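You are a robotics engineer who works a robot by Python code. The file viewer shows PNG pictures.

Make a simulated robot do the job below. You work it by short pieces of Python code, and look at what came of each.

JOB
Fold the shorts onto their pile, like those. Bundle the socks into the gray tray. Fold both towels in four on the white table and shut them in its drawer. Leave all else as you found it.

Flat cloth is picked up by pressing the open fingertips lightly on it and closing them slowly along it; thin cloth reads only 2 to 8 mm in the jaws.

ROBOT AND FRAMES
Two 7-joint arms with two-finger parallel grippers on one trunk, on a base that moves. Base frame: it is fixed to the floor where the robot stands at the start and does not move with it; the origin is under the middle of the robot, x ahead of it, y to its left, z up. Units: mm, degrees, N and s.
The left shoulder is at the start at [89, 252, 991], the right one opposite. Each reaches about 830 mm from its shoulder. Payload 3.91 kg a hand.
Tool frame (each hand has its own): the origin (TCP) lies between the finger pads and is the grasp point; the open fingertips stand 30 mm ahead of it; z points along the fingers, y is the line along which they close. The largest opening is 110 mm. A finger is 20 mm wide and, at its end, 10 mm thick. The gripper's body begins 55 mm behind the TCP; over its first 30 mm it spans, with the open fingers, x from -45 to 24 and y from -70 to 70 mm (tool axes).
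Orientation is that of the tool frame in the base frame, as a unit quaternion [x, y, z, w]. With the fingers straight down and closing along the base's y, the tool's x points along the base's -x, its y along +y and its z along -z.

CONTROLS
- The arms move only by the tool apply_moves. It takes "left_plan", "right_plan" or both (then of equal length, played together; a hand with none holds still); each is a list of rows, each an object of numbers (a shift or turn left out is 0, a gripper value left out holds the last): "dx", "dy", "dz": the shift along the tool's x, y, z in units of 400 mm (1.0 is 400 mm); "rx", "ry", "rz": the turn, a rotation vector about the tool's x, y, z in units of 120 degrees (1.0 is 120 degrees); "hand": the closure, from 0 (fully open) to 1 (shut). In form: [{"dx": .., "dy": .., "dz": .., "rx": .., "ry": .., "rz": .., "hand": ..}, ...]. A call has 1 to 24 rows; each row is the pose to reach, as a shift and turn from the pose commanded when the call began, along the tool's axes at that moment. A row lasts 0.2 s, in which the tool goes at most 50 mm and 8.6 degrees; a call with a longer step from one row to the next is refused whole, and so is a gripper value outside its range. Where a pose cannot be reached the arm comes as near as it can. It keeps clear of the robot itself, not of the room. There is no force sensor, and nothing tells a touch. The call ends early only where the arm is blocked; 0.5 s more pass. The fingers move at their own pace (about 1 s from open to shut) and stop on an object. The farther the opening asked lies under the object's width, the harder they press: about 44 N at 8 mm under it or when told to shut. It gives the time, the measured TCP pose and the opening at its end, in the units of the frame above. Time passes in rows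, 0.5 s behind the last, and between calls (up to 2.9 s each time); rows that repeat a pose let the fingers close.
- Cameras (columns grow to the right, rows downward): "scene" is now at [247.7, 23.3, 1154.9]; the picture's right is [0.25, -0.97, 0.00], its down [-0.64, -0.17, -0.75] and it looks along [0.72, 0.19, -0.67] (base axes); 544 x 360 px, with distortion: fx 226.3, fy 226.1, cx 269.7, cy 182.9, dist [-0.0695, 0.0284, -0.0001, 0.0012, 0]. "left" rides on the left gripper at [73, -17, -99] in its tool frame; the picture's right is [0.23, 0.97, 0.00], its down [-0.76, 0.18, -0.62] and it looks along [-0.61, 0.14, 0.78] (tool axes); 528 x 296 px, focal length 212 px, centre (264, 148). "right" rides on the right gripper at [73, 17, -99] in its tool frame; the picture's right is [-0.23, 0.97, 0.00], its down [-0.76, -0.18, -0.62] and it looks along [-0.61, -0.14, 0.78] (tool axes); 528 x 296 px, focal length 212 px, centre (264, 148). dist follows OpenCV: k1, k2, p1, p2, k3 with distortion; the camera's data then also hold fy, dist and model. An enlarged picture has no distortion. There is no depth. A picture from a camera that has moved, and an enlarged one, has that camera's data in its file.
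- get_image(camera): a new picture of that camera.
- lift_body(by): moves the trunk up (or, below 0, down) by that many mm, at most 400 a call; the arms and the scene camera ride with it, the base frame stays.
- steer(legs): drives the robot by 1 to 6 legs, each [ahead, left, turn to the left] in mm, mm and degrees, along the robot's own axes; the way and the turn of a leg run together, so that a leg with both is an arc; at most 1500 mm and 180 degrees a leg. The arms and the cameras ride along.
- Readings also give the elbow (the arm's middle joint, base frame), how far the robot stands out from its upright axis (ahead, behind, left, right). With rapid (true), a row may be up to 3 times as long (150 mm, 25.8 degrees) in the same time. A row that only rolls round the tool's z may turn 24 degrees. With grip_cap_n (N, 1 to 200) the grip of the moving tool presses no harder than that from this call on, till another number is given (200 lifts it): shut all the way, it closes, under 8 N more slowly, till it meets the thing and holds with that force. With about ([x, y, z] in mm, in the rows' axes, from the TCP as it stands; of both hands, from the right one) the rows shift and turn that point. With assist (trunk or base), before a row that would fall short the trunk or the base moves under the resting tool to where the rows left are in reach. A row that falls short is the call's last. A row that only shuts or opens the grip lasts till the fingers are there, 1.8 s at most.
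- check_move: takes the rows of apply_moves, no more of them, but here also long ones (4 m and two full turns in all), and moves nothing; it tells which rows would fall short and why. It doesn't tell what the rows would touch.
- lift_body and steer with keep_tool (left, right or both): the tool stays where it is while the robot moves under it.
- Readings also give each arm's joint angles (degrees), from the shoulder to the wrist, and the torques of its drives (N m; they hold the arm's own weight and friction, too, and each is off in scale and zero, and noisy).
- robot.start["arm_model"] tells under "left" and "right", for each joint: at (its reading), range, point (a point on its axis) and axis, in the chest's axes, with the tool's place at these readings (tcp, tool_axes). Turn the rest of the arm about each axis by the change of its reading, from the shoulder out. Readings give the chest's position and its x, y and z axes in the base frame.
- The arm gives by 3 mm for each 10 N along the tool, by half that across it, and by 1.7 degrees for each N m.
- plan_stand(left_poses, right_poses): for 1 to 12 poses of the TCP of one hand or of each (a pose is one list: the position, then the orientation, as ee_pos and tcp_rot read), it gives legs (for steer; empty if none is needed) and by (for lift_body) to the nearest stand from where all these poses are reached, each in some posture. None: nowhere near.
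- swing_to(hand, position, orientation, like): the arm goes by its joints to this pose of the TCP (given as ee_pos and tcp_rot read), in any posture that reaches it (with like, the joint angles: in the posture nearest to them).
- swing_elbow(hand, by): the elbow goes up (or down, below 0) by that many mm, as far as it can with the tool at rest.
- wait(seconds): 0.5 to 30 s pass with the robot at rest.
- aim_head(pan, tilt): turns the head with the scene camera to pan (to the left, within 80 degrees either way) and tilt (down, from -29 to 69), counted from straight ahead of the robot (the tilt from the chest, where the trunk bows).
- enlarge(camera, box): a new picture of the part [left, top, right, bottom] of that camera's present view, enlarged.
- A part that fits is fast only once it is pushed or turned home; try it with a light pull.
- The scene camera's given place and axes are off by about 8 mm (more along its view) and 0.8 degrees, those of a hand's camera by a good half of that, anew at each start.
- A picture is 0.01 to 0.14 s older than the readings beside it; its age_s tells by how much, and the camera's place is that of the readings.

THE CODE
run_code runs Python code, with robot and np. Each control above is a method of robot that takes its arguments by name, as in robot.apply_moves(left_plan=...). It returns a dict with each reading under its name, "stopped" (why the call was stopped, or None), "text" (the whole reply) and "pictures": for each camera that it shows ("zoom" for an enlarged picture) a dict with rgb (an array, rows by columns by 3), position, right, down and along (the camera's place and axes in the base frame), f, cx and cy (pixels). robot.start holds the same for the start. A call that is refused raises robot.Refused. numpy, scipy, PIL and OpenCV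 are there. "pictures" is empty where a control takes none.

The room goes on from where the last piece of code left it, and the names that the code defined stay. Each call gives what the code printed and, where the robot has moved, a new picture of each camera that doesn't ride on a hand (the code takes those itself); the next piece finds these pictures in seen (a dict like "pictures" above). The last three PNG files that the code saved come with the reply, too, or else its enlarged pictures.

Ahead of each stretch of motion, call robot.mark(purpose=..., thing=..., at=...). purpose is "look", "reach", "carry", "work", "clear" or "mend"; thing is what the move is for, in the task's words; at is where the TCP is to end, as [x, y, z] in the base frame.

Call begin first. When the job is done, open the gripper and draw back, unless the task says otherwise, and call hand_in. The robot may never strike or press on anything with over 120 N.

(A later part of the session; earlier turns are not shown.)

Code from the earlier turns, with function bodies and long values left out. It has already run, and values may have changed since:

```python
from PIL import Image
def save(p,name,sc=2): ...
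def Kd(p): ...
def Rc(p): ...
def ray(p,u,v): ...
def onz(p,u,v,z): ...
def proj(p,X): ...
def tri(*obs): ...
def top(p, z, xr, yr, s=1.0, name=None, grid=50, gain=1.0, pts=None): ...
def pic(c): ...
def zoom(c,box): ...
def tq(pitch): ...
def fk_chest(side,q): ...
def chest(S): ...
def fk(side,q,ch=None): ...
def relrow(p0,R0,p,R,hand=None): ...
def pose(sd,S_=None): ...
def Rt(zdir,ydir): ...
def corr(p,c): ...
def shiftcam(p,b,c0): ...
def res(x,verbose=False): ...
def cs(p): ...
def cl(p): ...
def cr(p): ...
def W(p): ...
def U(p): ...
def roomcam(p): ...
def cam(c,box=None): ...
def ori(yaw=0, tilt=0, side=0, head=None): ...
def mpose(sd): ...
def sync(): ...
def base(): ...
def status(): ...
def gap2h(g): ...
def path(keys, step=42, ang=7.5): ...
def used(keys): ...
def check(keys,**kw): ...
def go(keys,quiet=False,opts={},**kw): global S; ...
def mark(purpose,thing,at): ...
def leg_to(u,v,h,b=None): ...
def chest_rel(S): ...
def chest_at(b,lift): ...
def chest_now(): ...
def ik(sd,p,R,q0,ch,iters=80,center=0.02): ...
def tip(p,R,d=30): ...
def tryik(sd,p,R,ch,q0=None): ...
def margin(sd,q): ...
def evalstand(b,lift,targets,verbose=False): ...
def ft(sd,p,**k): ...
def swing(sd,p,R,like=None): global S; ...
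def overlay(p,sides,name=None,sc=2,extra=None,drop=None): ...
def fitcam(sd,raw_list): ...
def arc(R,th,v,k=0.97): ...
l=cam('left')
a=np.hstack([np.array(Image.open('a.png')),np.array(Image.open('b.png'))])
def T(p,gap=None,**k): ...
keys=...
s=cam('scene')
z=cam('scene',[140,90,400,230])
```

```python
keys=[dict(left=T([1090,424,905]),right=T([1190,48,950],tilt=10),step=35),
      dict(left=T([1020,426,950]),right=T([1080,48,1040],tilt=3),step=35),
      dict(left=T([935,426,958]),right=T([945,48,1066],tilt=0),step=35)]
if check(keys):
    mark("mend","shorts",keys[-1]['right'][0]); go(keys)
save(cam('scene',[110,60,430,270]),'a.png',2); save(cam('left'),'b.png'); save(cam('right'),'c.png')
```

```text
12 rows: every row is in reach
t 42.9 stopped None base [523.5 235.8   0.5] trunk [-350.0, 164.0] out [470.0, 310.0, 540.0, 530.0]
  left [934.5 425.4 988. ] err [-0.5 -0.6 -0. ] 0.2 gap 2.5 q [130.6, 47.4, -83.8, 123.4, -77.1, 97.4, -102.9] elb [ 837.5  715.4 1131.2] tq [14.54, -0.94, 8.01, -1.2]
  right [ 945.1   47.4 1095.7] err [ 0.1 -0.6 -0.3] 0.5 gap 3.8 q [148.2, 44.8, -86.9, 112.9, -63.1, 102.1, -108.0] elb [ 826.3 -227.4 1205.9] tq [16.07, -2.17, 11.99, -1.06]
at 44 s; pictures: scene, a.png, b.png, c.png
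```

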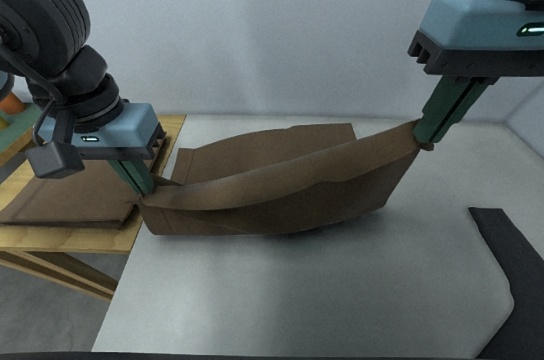

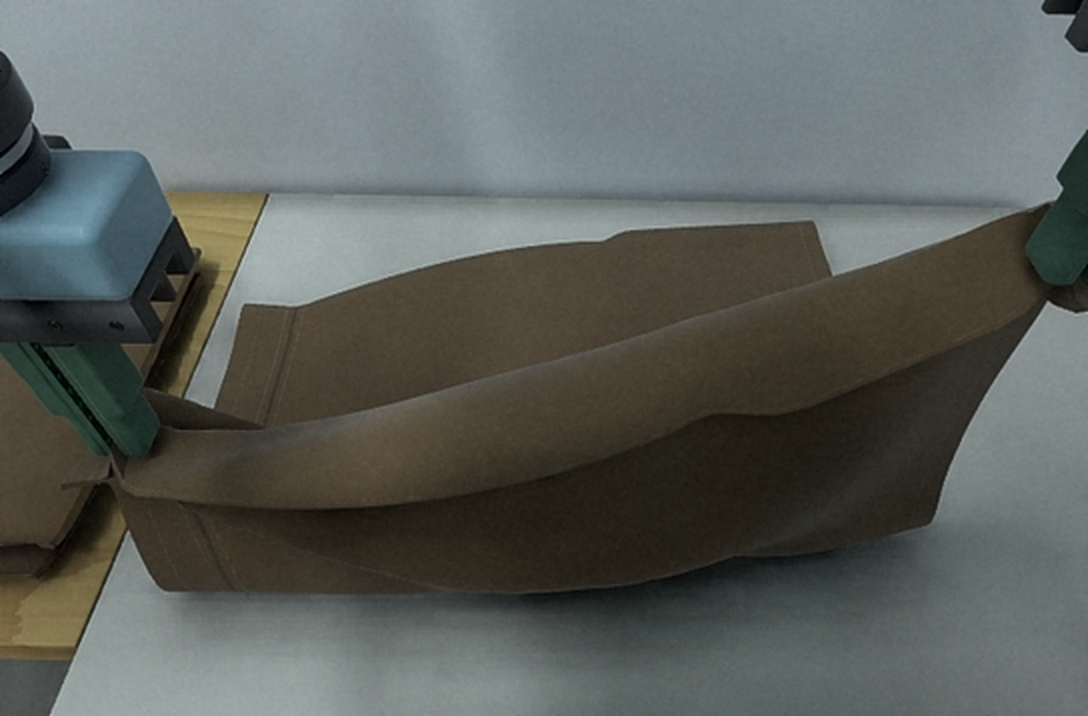

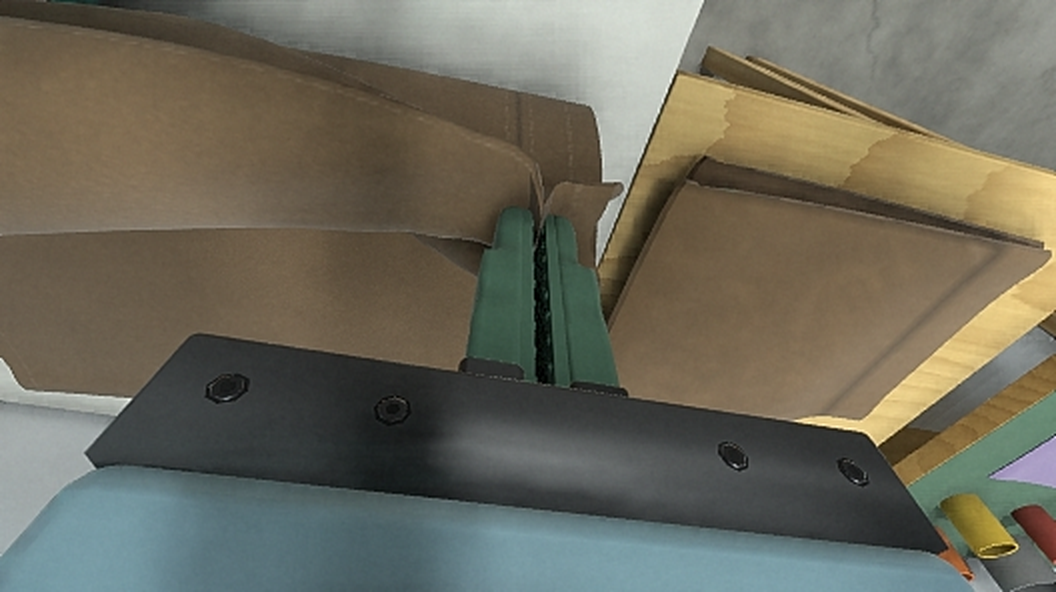

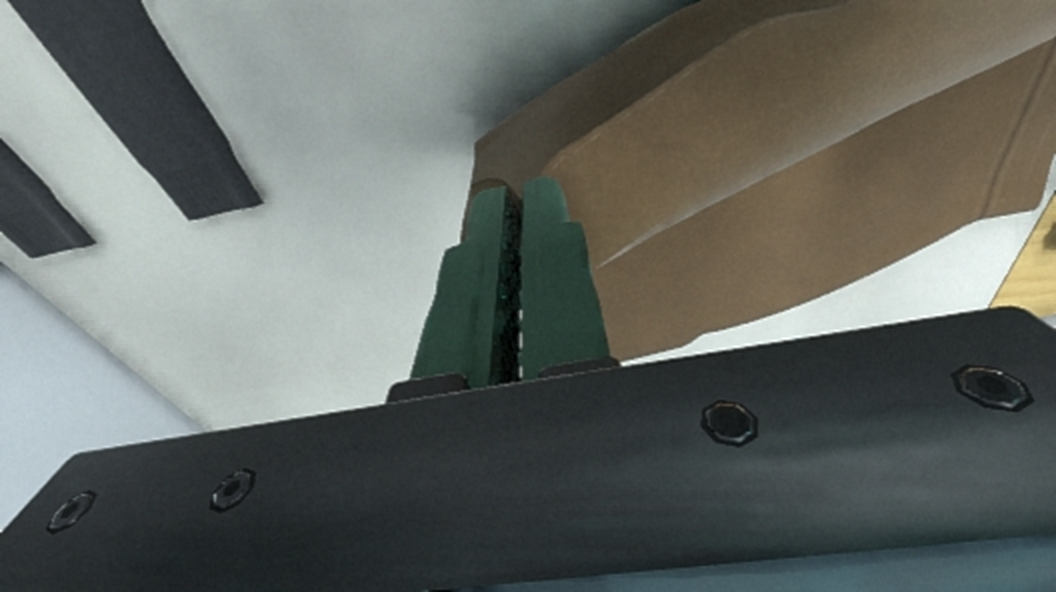

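```python
z=cam('scene',[110,60,430,270]); r_=cam('right'); l=cam('left')
print(tri((z,932/2,521/2),(r_,476/2,143/2)))
print(tri((z,163/2,590/2),(l,592/2,107/2)))
print([onz(z,u/2,v/2,822) for u,v in [(244,304),(812,221),(295,307)]])
save(cam('scene',[300,150,420,245]),'a.png',2)
save(cam('right',[170,0,370,112]),'b.png',2)
```

```text
(array([987.6,  -7.3, 827.6]), [8.8, 8.8])
(array([921.3, 456.5, 830.1]), [1.5, 1.5])
[array([1175.1,  478.4,  822. ]), array([1297.4,   -4.7,  822. ]), array([1172.6,  436.8,  822. ])]
at 45 s; pictures: a.png, b.png
```

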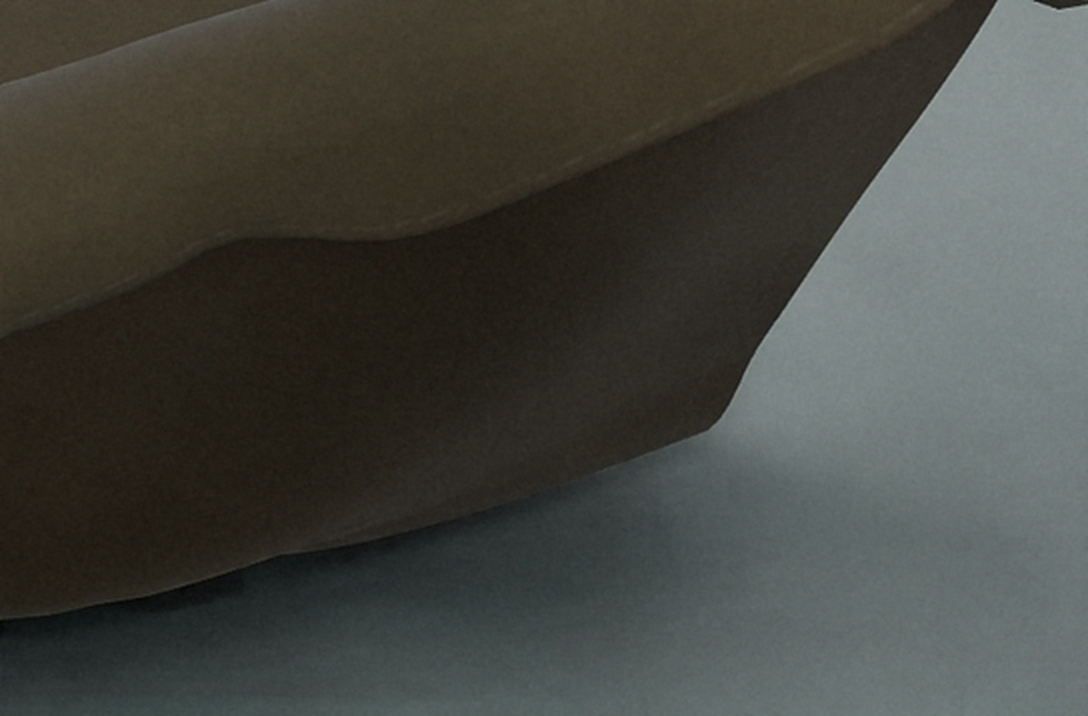

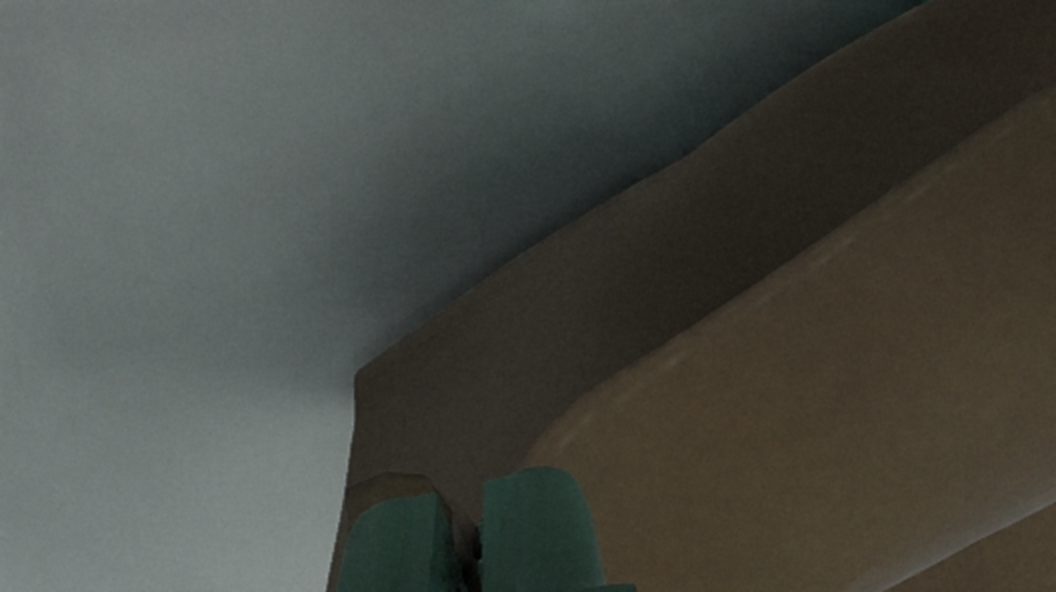

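```python
keys=[dict(left=T([985,426,963]),right=T([1020,48,1066]),step=30),
      dict(left=T([1030,426,948]),right=T([1090,48,1025],tilt=3),step=30)]
mark("work","shorts",keys[-1]['right'][0]); go(keys)
z=cam('scene',[110,60,430,270]);save(z,'a.png',2); save(cam('right'),'c.png')
top(z,824,(900,1360),(-60,540),1.5,'b.png',gain=1.7)
```

```text
t 46.6 stopped None base [523.5 235.8   0.5] trunk [-350.0, 164.0] out [610.0, 310.0, 510.0, 480.0]
  left [1029.9  425.1  978. ] err [-0.1 -0.9 -0. ] 0.2 gap 2.5 q [128.3, 40.2, -85.9, 102.8, -82.4, 97.5, -117.0] elb [ 865.5  682.7 1124. ] tq [18.7, -0.22, 8.38, -0.09]
  right [1088.4   47.7 1054.4] err [-0.  -0.3 -0.6] 0.3 gap 3.5 q [139.8, 34.2, -91.3, 85.9, -77.4, 98.5, -127.2] elb [ 875.2 -176.1 1181.1] tq [21.46, 0.43, 12.47, 0.34]
at 47 s; pictures: scene, a.png, c.png, b.png
```

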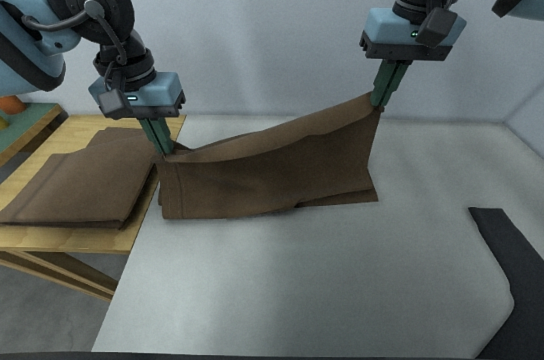

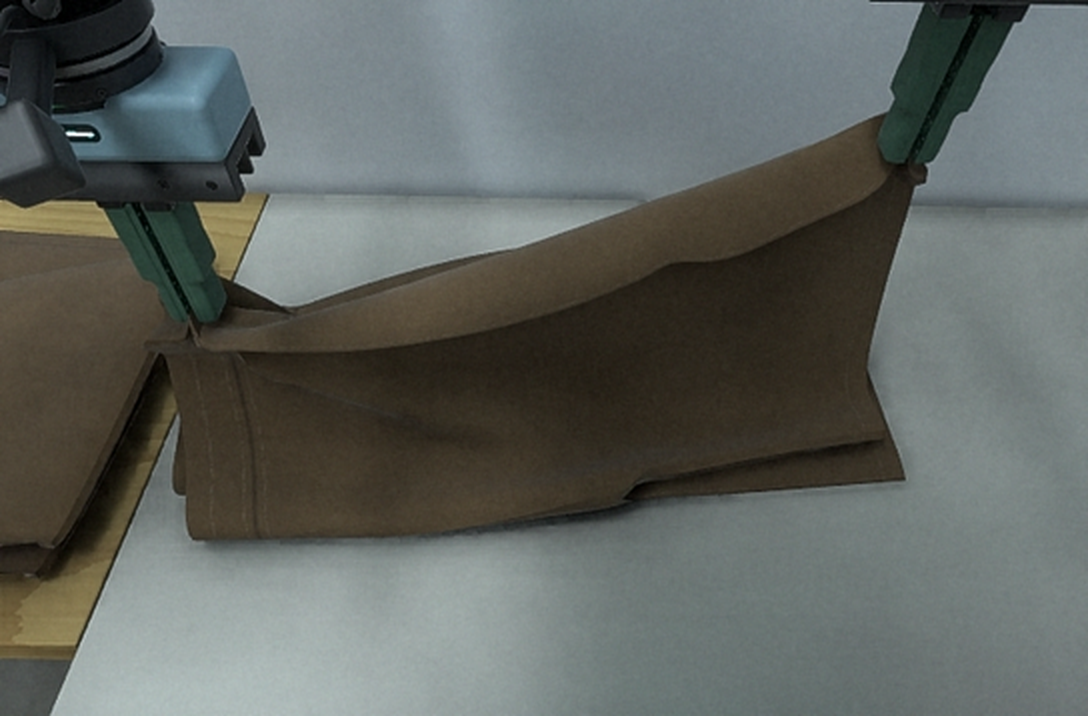

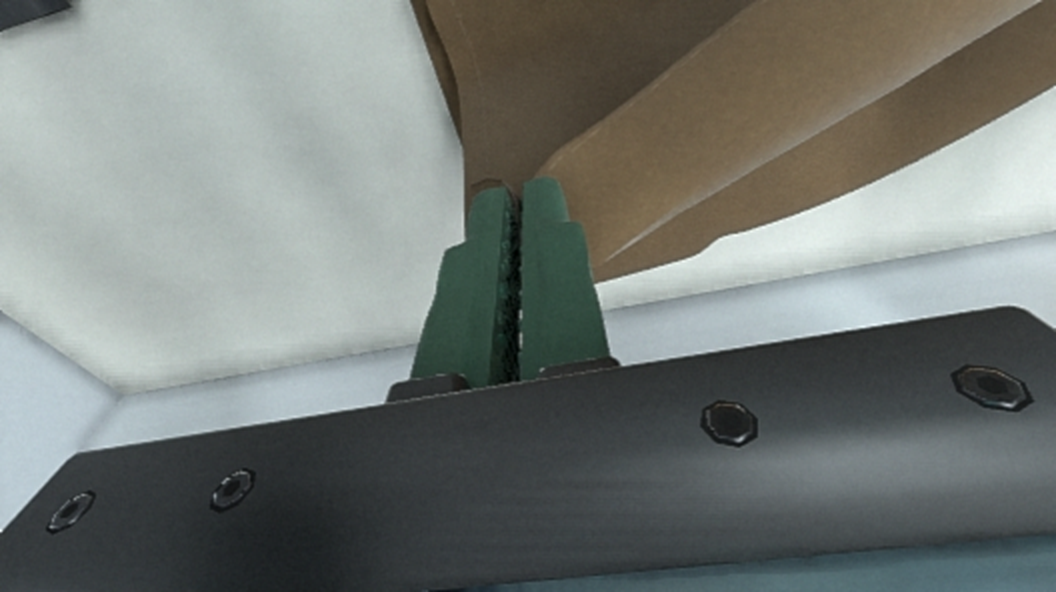

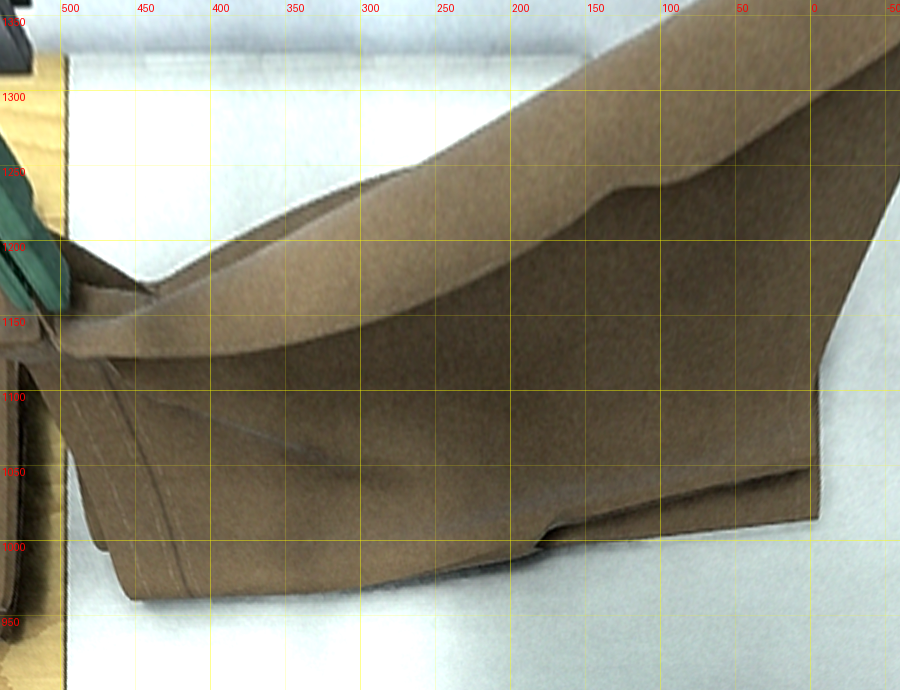

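```python
save(cam('scene',[290,160,385,222]),'a.png',2); save(cam('right',[170,0,290,68]),'b.png',2)
```

```text
at 47 s; pictures: a.png, b.png
```

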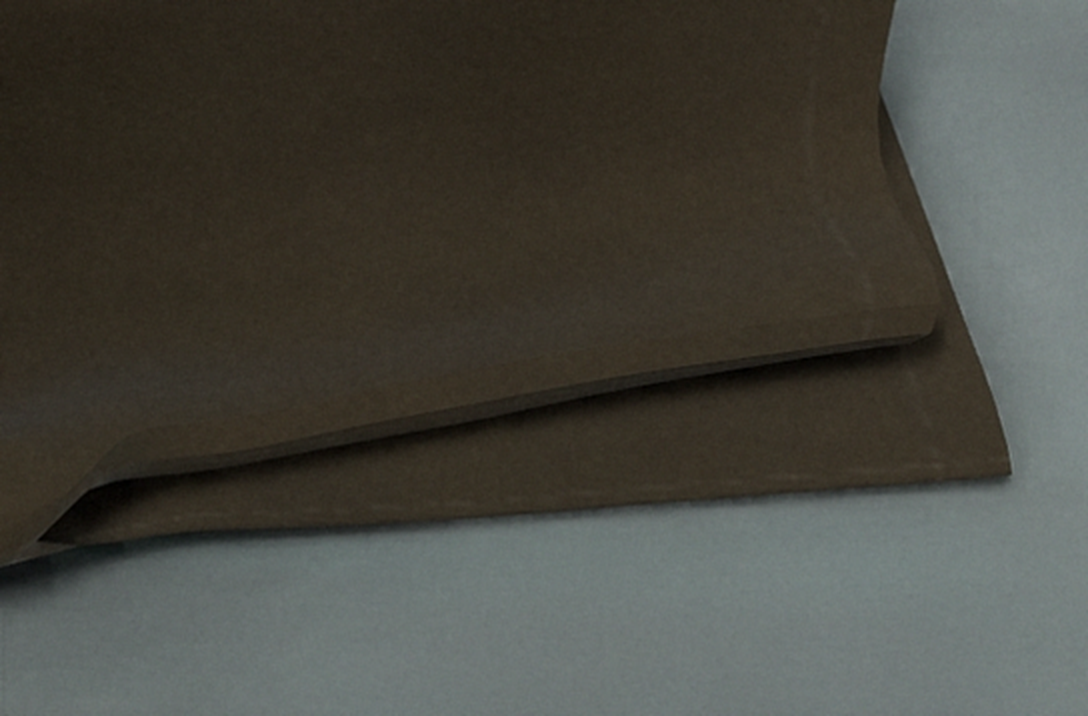

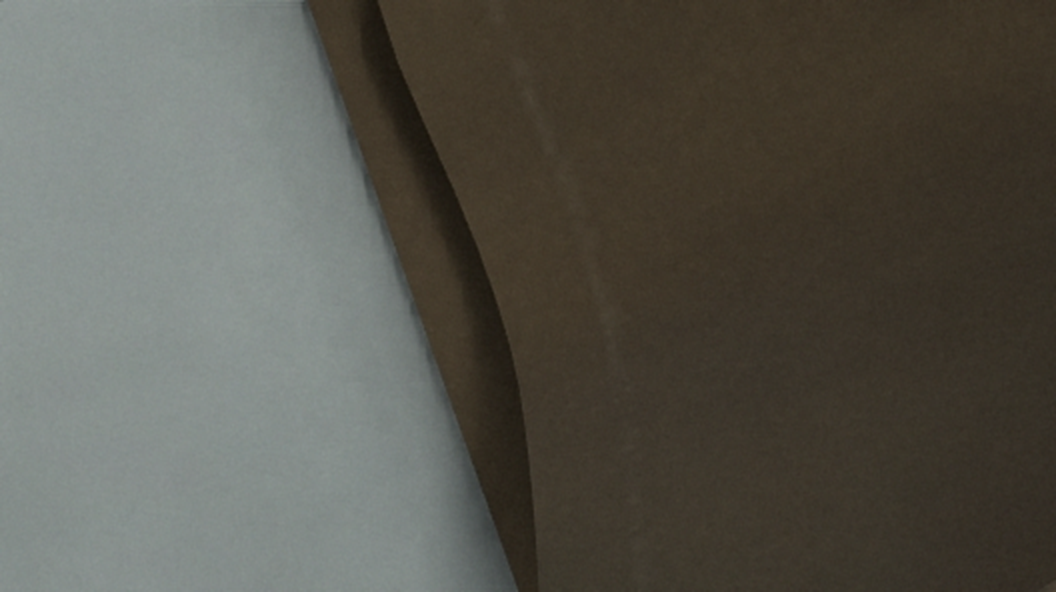

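```python
keys=[dict(left=T([1075,426,905]),right=T([1165,48,940],tilt=5),step=30),
      dict(left=T([1104,426,848]),right=T([1226,48,856],tilt=6),step=30)]
if check(keys):
    mark("work","shorts",keys[-1]['right'][0]); go(keys)
z=cam('scene',[140,90,400,240]);save(z,'a.png',2)
top(z,828,(900,1360),(-60,540),1.5,'b.png',gain=1.7)
```

```text
8 rows: every row is in reach
t 49.3 stopped None base [523.5 235.8   0.5] trunk [-350.0, 164.0] out [740.0, 310.0, 480.0, 390.0]
  left [1104.9  425.4  878.4] err [ 0.9 -0.6  0.4] 0.2 gap 2.5 q [118.7, 33.0, -90.1, 84.7, -91.6, 88.7, -128.6] elb [ 890.3  646.2 1077.2] tq [20.3, 0.64, 8.08, 0.83]
  right [1222.7   48.6  885.2] err [-0.1  0.6 -0.6] 0.3 gap 3.8 q [122.2, 17.4, -97.0, 48.5, -87.5, 80.8, -148.9] elb [ 924.3  -85.2 1092. ] tq [25.97, 1.56, 9.94, 0.12]
at 49 s; pictures: scene, a.png, b.png
```

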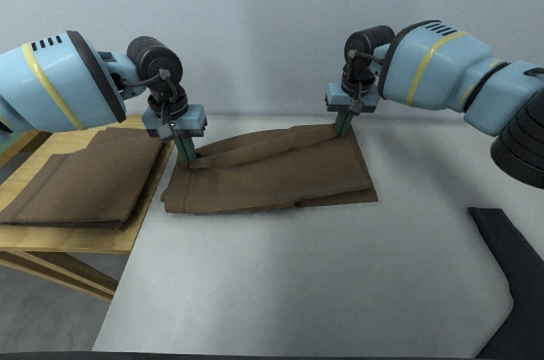

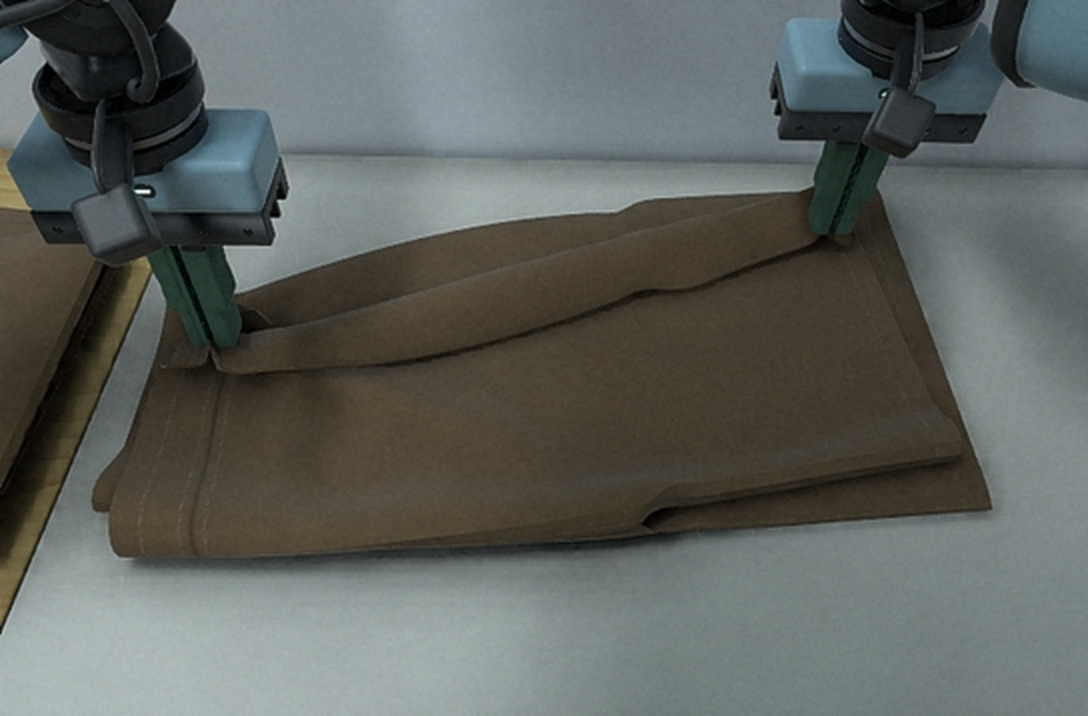

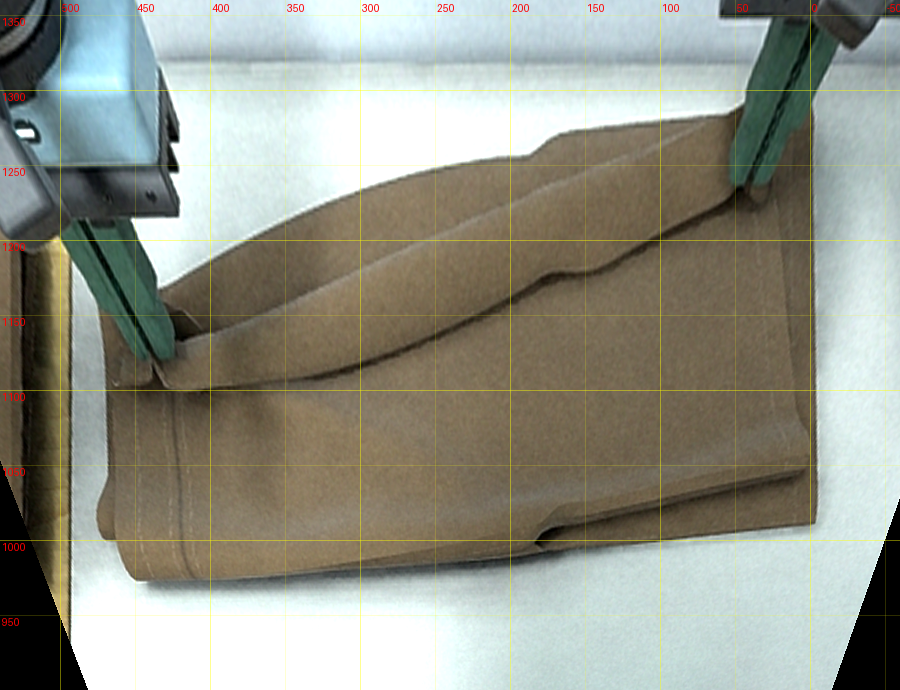

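```python
keys=[dict(left=T([1106,426,850],gap=35),right=T([1228,48,858],tilt=7,gap=35),n=3),
      dict(left=T([1135,426,915],gap=50),right=T([1255,52,925],tilt=15,gap=50),n=4)]
if check(keys):
    mark("clear","shorts",keys[-1]['right'][0]); go(keys)
z=cam('scene',[140,90,400,240]);save(z,'a.png',2)
top(z,828,(900,1360),(-60,540),1.5,'b.png',gain=1.7)
```

```text
7 rows: every row is in reach
t 51.3 stopped None base [523.5 235.8   0.5] trunk [-350.0, 164.0] out [750.0, 310.0, 450.0, 390.0]
  left [1135.5  425.7  945.3] err [ 0.5 -0.3  0.3] 0.3 gap 49.5 q [125.2, 28.6, -88.8, 74.5, -87.2, 94.4, -134.1] elb [ 900.7  623.1 1111.1] tq [21.46, -0.8, 7.71, 0.31]
  right [1248.2   51.7  953.7] err [ 1.  -0.3 -0.3] 0.4 gap 50.5 q [127.9, 17.6, -95.8, 49.4, -90.3, 78.8, -147.8] elb [ 922.5  -86.  1124.1] tq [25.51, 0.08, 10.54, 1.07]
at 51 s; pictures: scene, a.png, b.png
```

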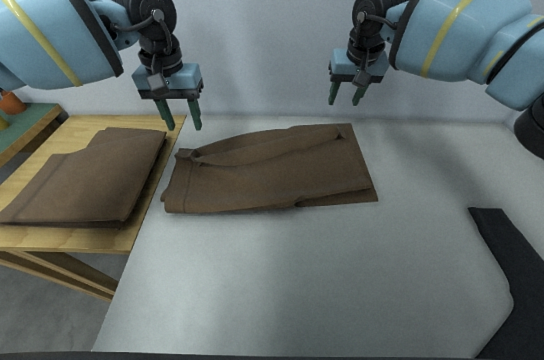

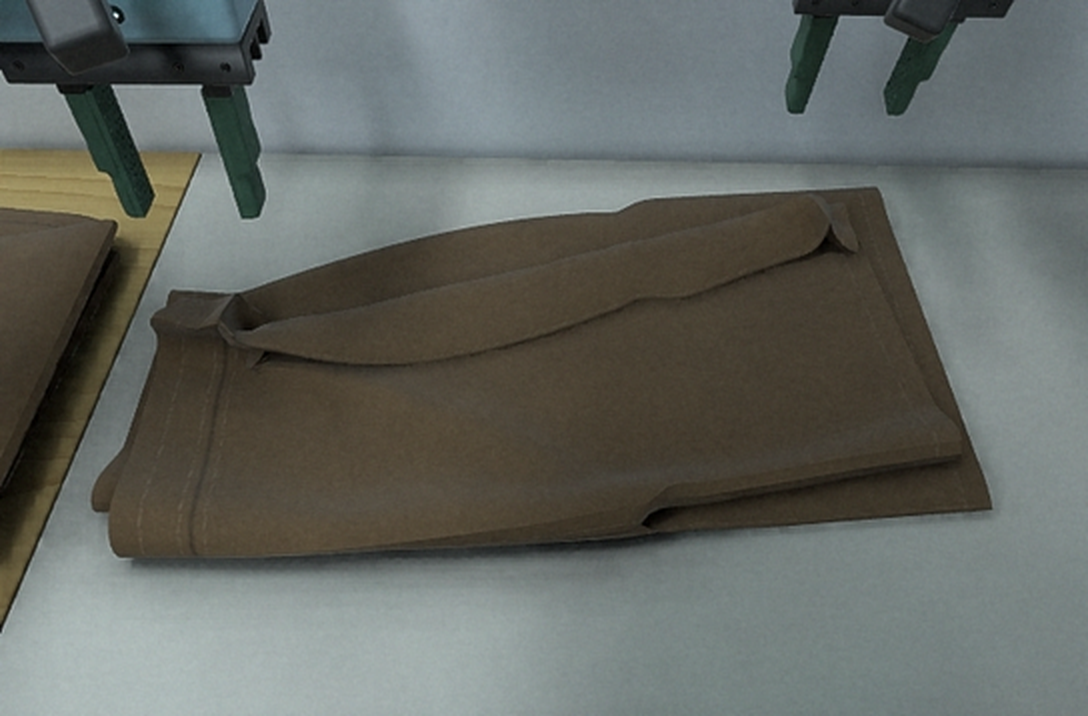

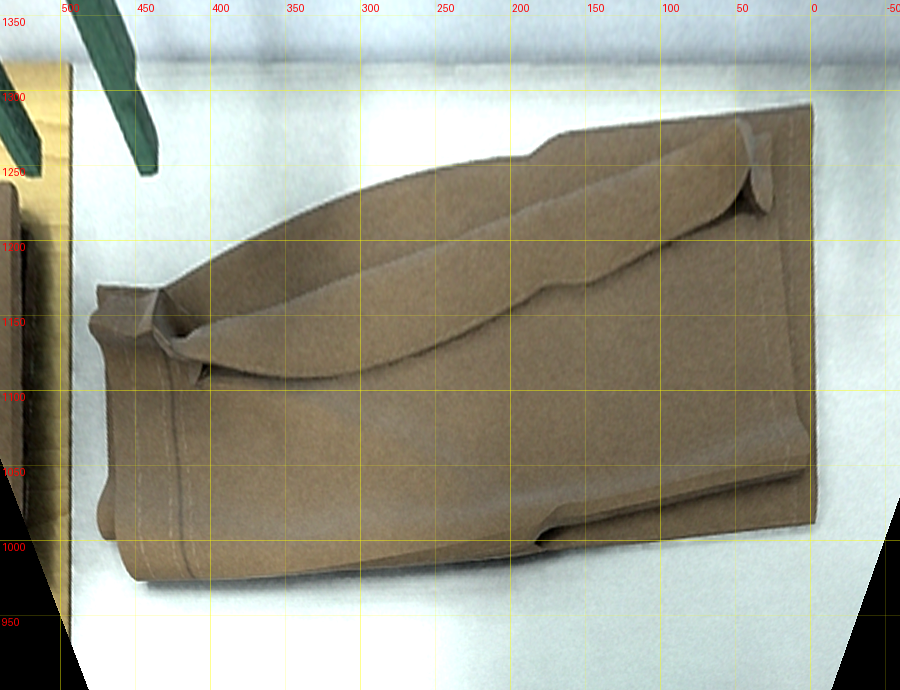

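```python
nrm=np.array([0.935,0.354,0]); LL=np.array([1181,302,0.]); RR_=np.array([1246,129,0.])
def at(c,d,z): return c+nrm*d+np.array([0,0,z])
kl=dict(yaw=20.7,tilt=8);kr=dict(yaw=20.7,tilt=15)
keys=[dict(left=T(at(LL,-73,850),gap=80,**kl),right=T(at(RR_,-68,855),gap=80,**kr),n=5),
      dict(left=T(at(LL,-73,823),**kl),right=T(at(RR_,-68,827),**kr),n=3)]
k2=[dict(left=T(at(LL,55,830),**kl),right=T(at(RR_,38,834),yaw=20.7,tilt=22))]
if check(keys+k2):
    mark("mend","shorts",keys[-1]['right'][0]); go(keys)
z=cam('scene',[140,90,400,240]);save(z,'a.png',2)
save(cam('left'),'b.png'); save(cam('right'),'c.png')
```

```text
12 rows: every row is in reach
t 53.4 stopped None base [523.5 235.8   0.5] trunk [-350.0, 164.0] out [680.0, 310.0, 360.0, 440.0]
  left [1108.4  274.6  853.5] err [-0.4 -0.1  0.8] 0.2 gap 79.5 q [117.9, 11.7, -93.9, 76.3, -99.4, 84.6, -94.0] elb [ 926.2  528.1 1068.9] tq [20.41, -1.1, 7.69, 0.43]
  right [1175.6  102.2  861. ] err [0.5 0.  5. ] 0.3 gap 80.5 q [120.8, 25.5, -97.8, 75.5, -95.9, 69.4, -148.4] elb [ 911.9 -130.1 1083. ] tq [18.35, 0.66, 8.6, 0.95]
at 54 s; pictures: scene, a.png, b.png, c.png
```

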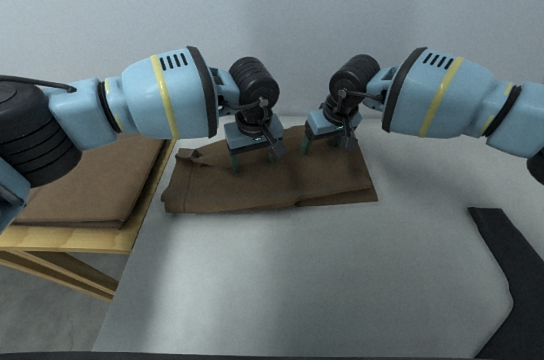

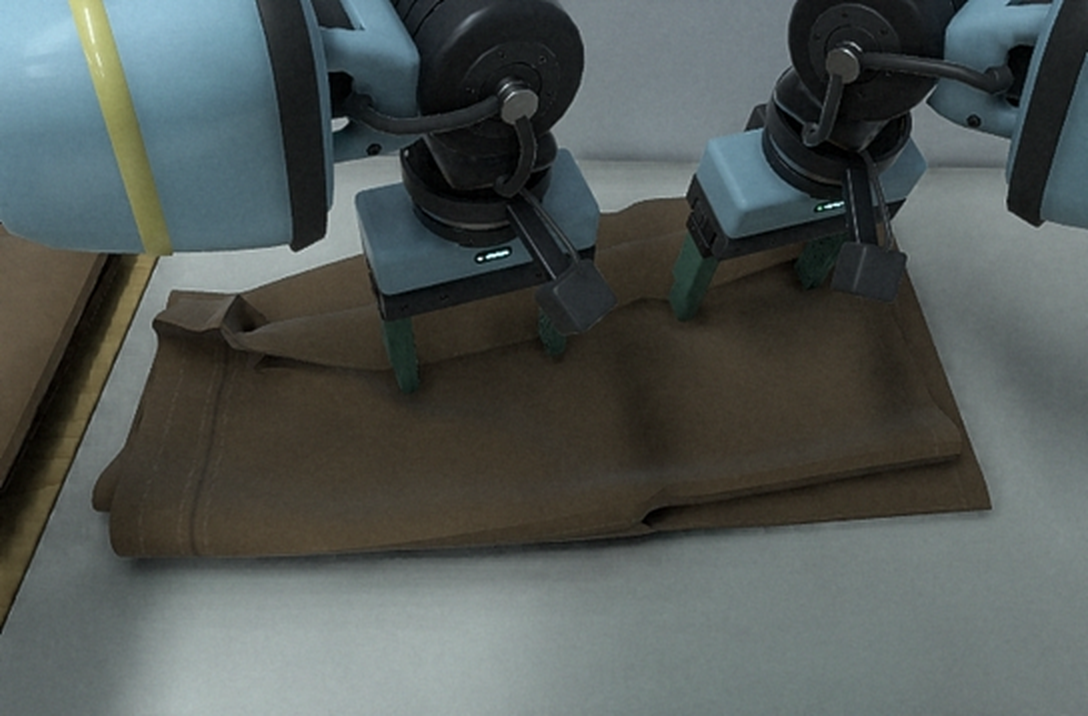

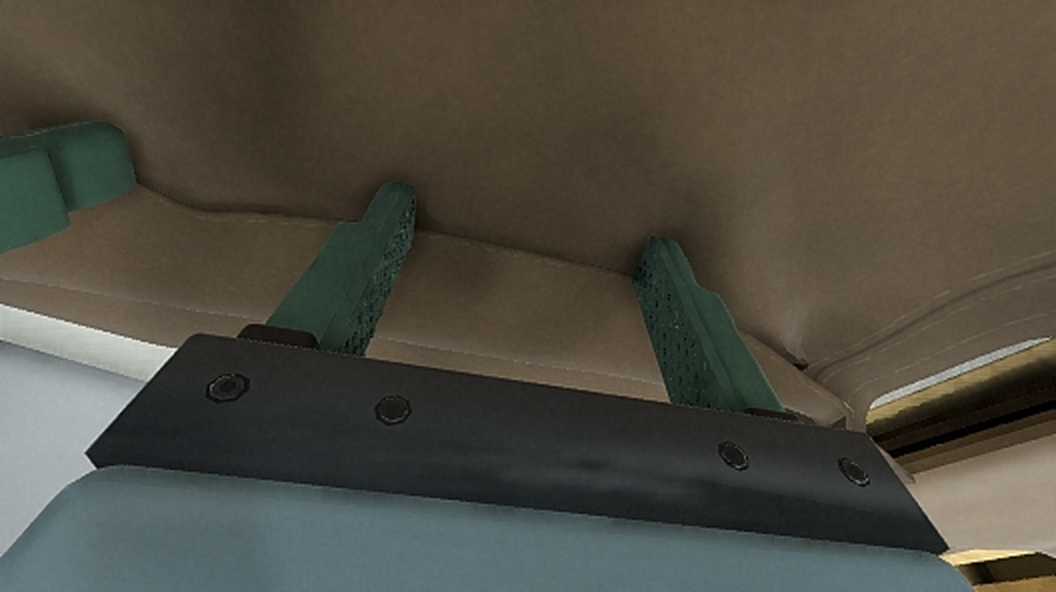

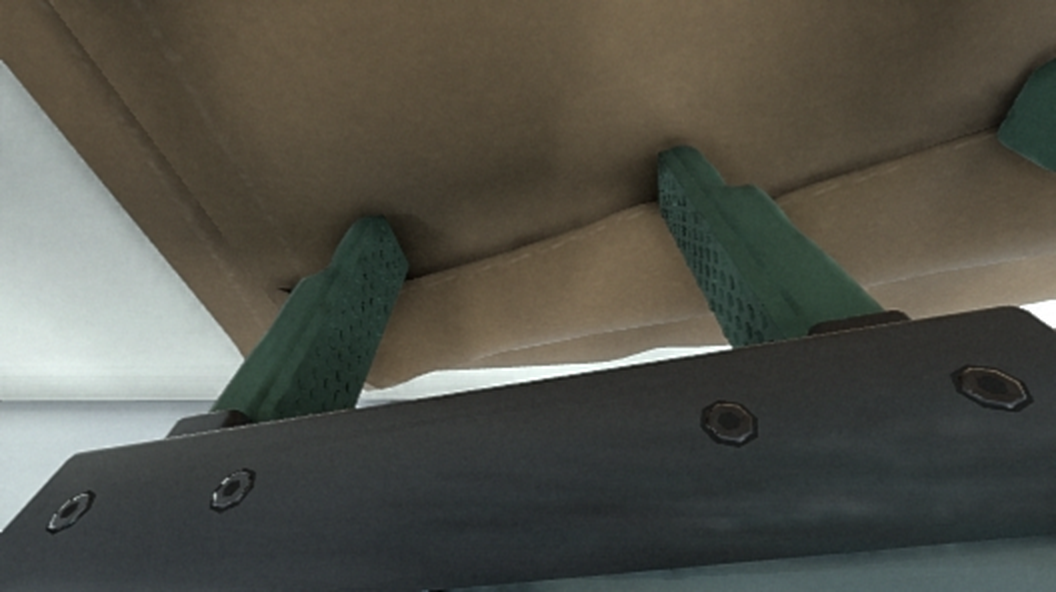

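```python
keys=[dict(left=T(at(LL,-70,825),**kl),right=T(at(RR_,-66,833),**kr),n=1),
      dict(left=T(at(LL,-45,826),**kl),right=T(at(RR_,-43,834),**kr),n=2),
      dict(left=T(at(LL,0,829),**kl),right=T(at(RR_,0,837),yaw=20.7,tilt=18),n=3)]
mark("mend","shorts",keys[-1]['right'][0]); go(keys)
z=cam('scene',[140,90,400,240]);save(z,'a.png',2)
save(cam('left'),'b.png'); save(cam('right'),'c.png')
```

```text
t 55.4 stopped None base [523.5 235.8   0.5] trunk [-350.0, 164.0] out [740.0, 310.0, 330.0, 380.0]
  left [1177.4  300.6  858.4] err [ 0.3  0.  -0.3] 0.2 gap 79.5 q [117.9, 7.0, -92.9, 56.0, -98.0, 83.2, -109.7] elb [ 928.9  501.5 1068.9] tq [23.54, -0.34, 6.72, 0.78]
  right [1237.5  126.2  865.5] err [ 0.2  0.5 -0. ] 0.2 gap 80.5 q [119.6, 14.2, -96.7, 53.5, -92.7, 66.8, -159.8] elb [ 927.8  -66.5 1078. ] tq [25.27, 0.29, 10.33, 1.18]
at 56 s; pictures: scene, a.png, b.png, c.png
```

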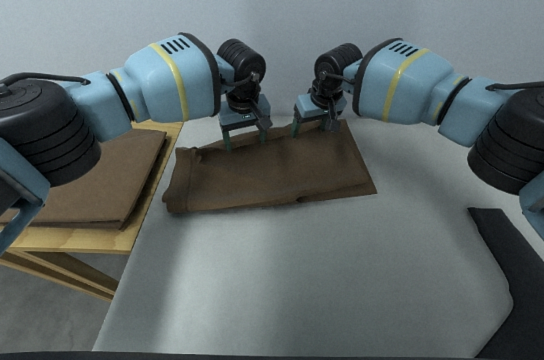

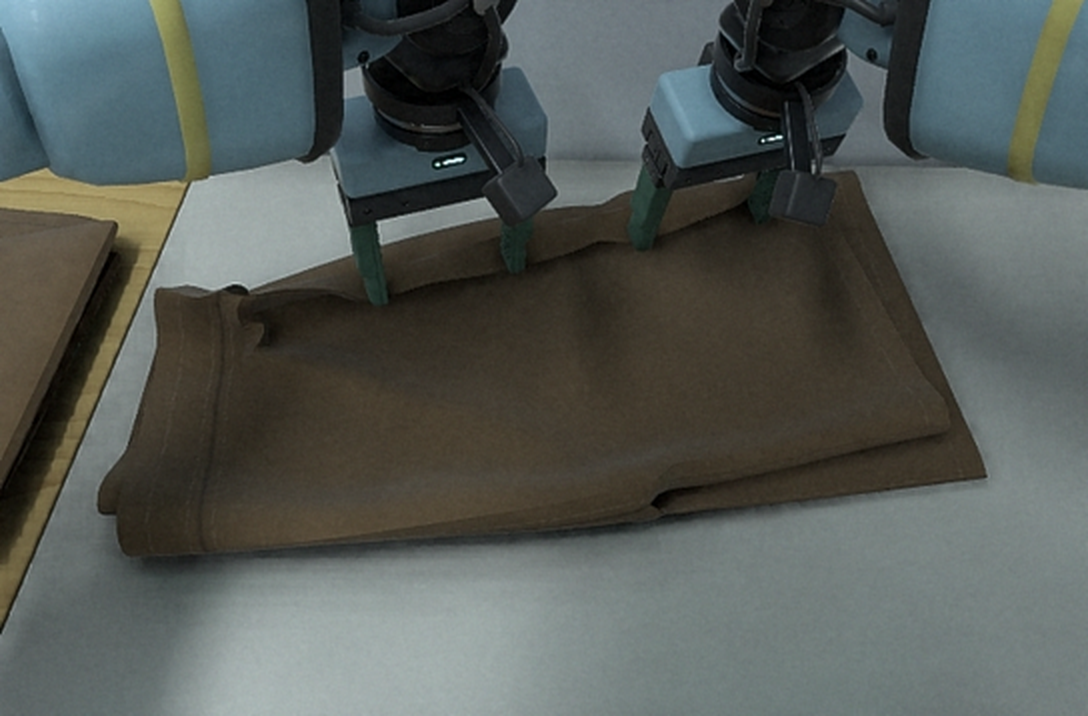

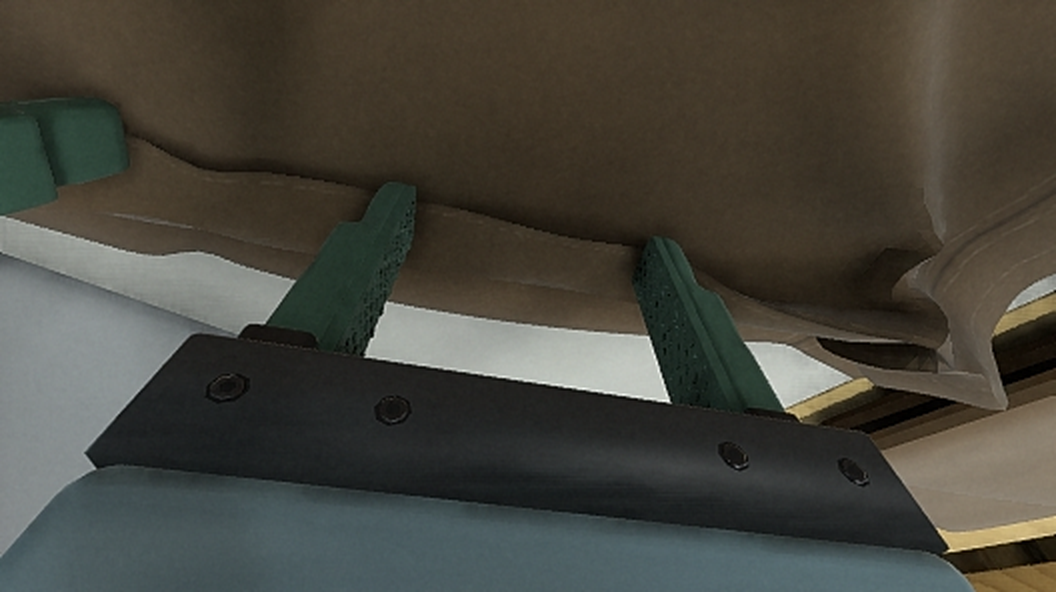

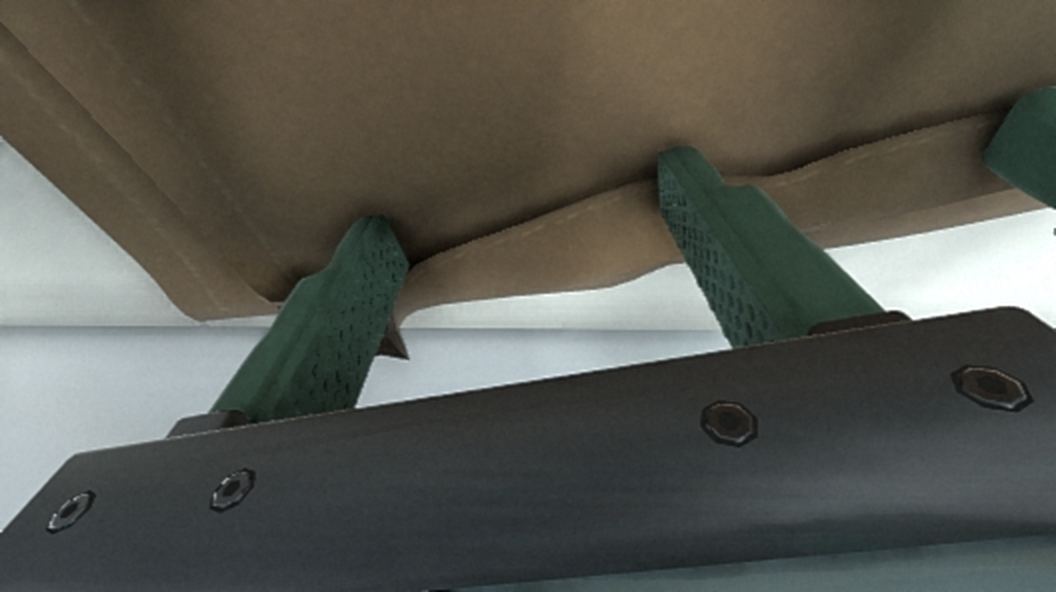

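```python
keys=[dict(left=T(at(LL,30,832),**kl),right=T(at(RR_,22,840),yaw=18,tilt=20),n=2),
      dict(left=T(at(LL,68,836),yaw=20.7,tilt=13),right=T(at(RR_,48,843),yaw=12,tilt=23),n=2),
      dict(left=T(at(LL,72,880),yaw=15,tilt=16),right=T(at(RR_,46,890),yaw=8,tilt=23),n=2)]
if check(keys):
    mark("mend","shorts",keys[-1]['right'][0]); go(keys)
z=cam('scene',[140,90,400,240]);save(z,'a.png',2)
save(cam('left'),'b.png'); save(cam('right'),'c.png')
```

```text
6 rows: every row is in reach
t 57.4 stopped None base [523.5 235.8   0.5] trunk [-350.0, 164.0] out [780.0, 310.0, 310.0, 320.0]
  left [1241.   325.5  908.2] err [ 0.7  0.1 -0.6] 0.4 gap 79.5 q [122.0, 2.4, -92.8, 40.2, -99.8, 79.9, -126.0] elb [ 928.7  474.6 1094.1] tq [24.4, -0.39, 5.71, -0.23]
  right [1277.6  143.7  917.6] err [ 0.2  0.  -0. ] 0.2 gap 80.5 q [123.1, 4.9, -96.0, 38.5, -94.3, 67.6, -152.3] elb [ 931.4  -12.6 1098.1] tq [26.22, 0.72, 8.3, 0.44]
at 57 s; pictures: scene, a.png, b.png, c.png
```

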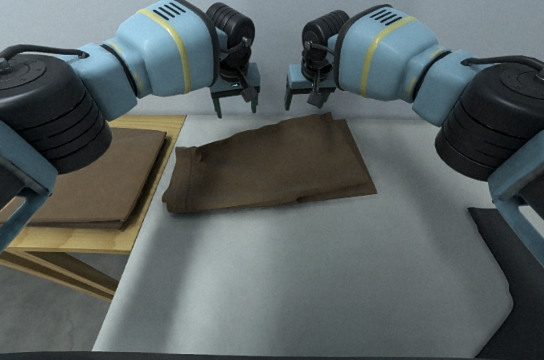

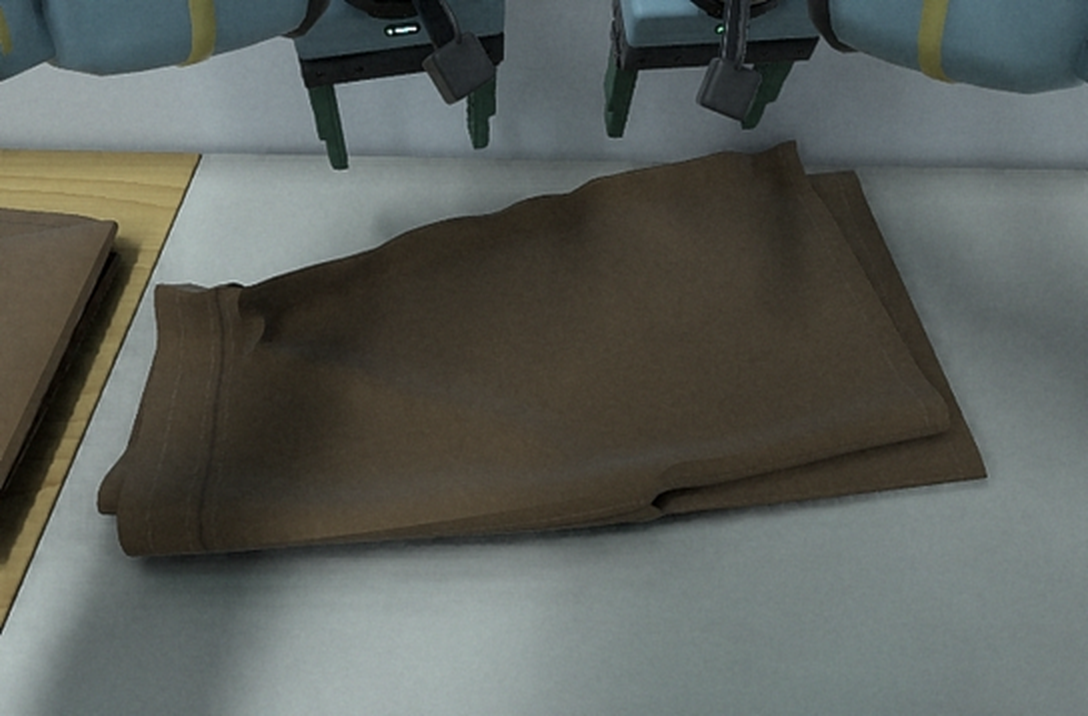

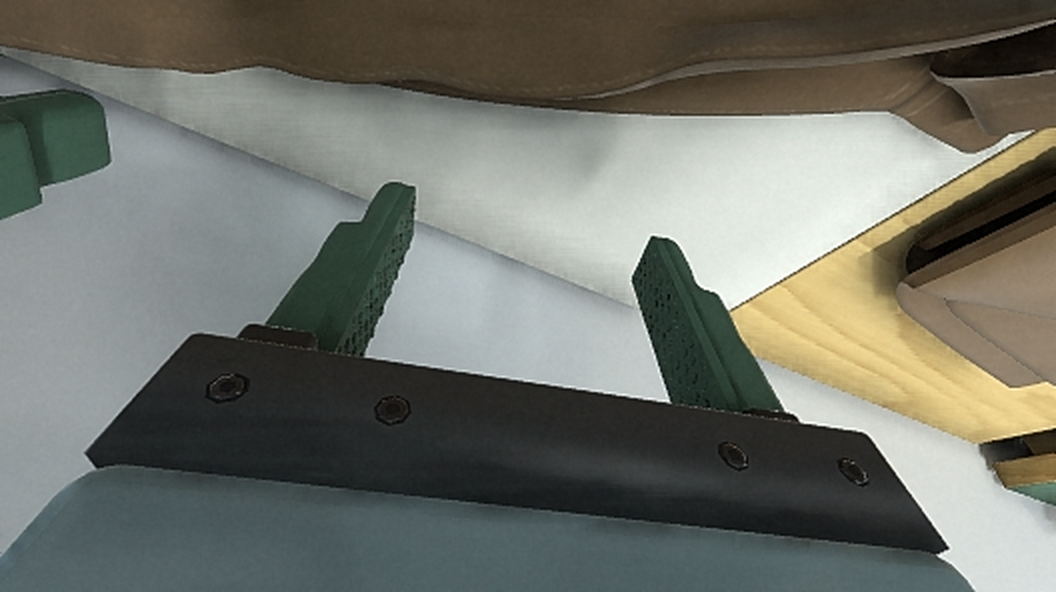

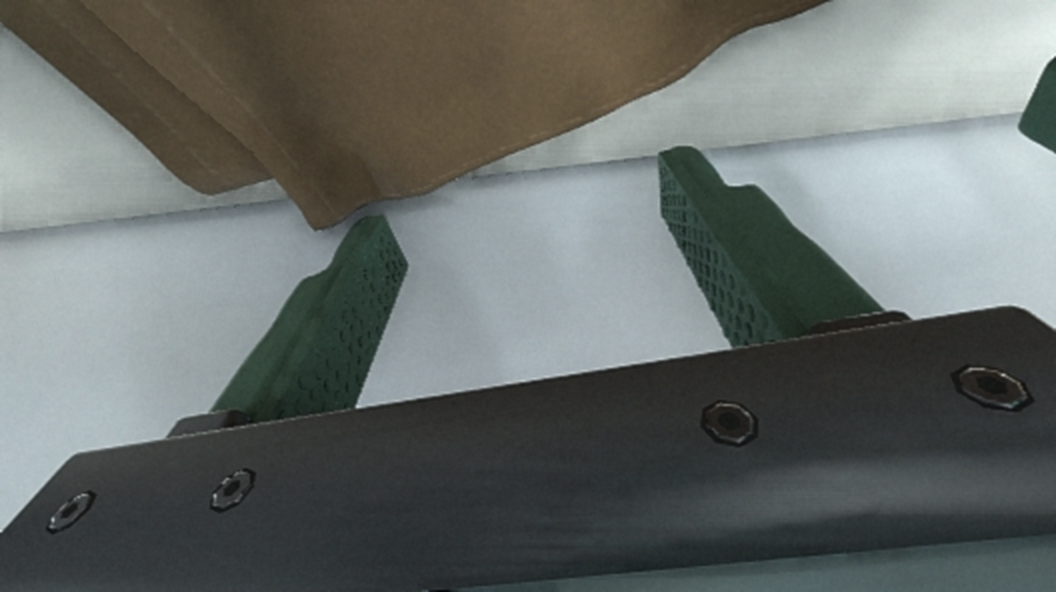

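```python
top(z,826,(930,1360),(-60,540),1.7,'a.png',gain=1.7)
l=cam('left'); top(l,824,(1100,1360),(100,540),1.7,'b.png',gain=1.2)
save(cam('scene',[0,105,200,240]),'c.png',2)
```

```text
at 57 s; pictures: a.png, b.png, c.png
```

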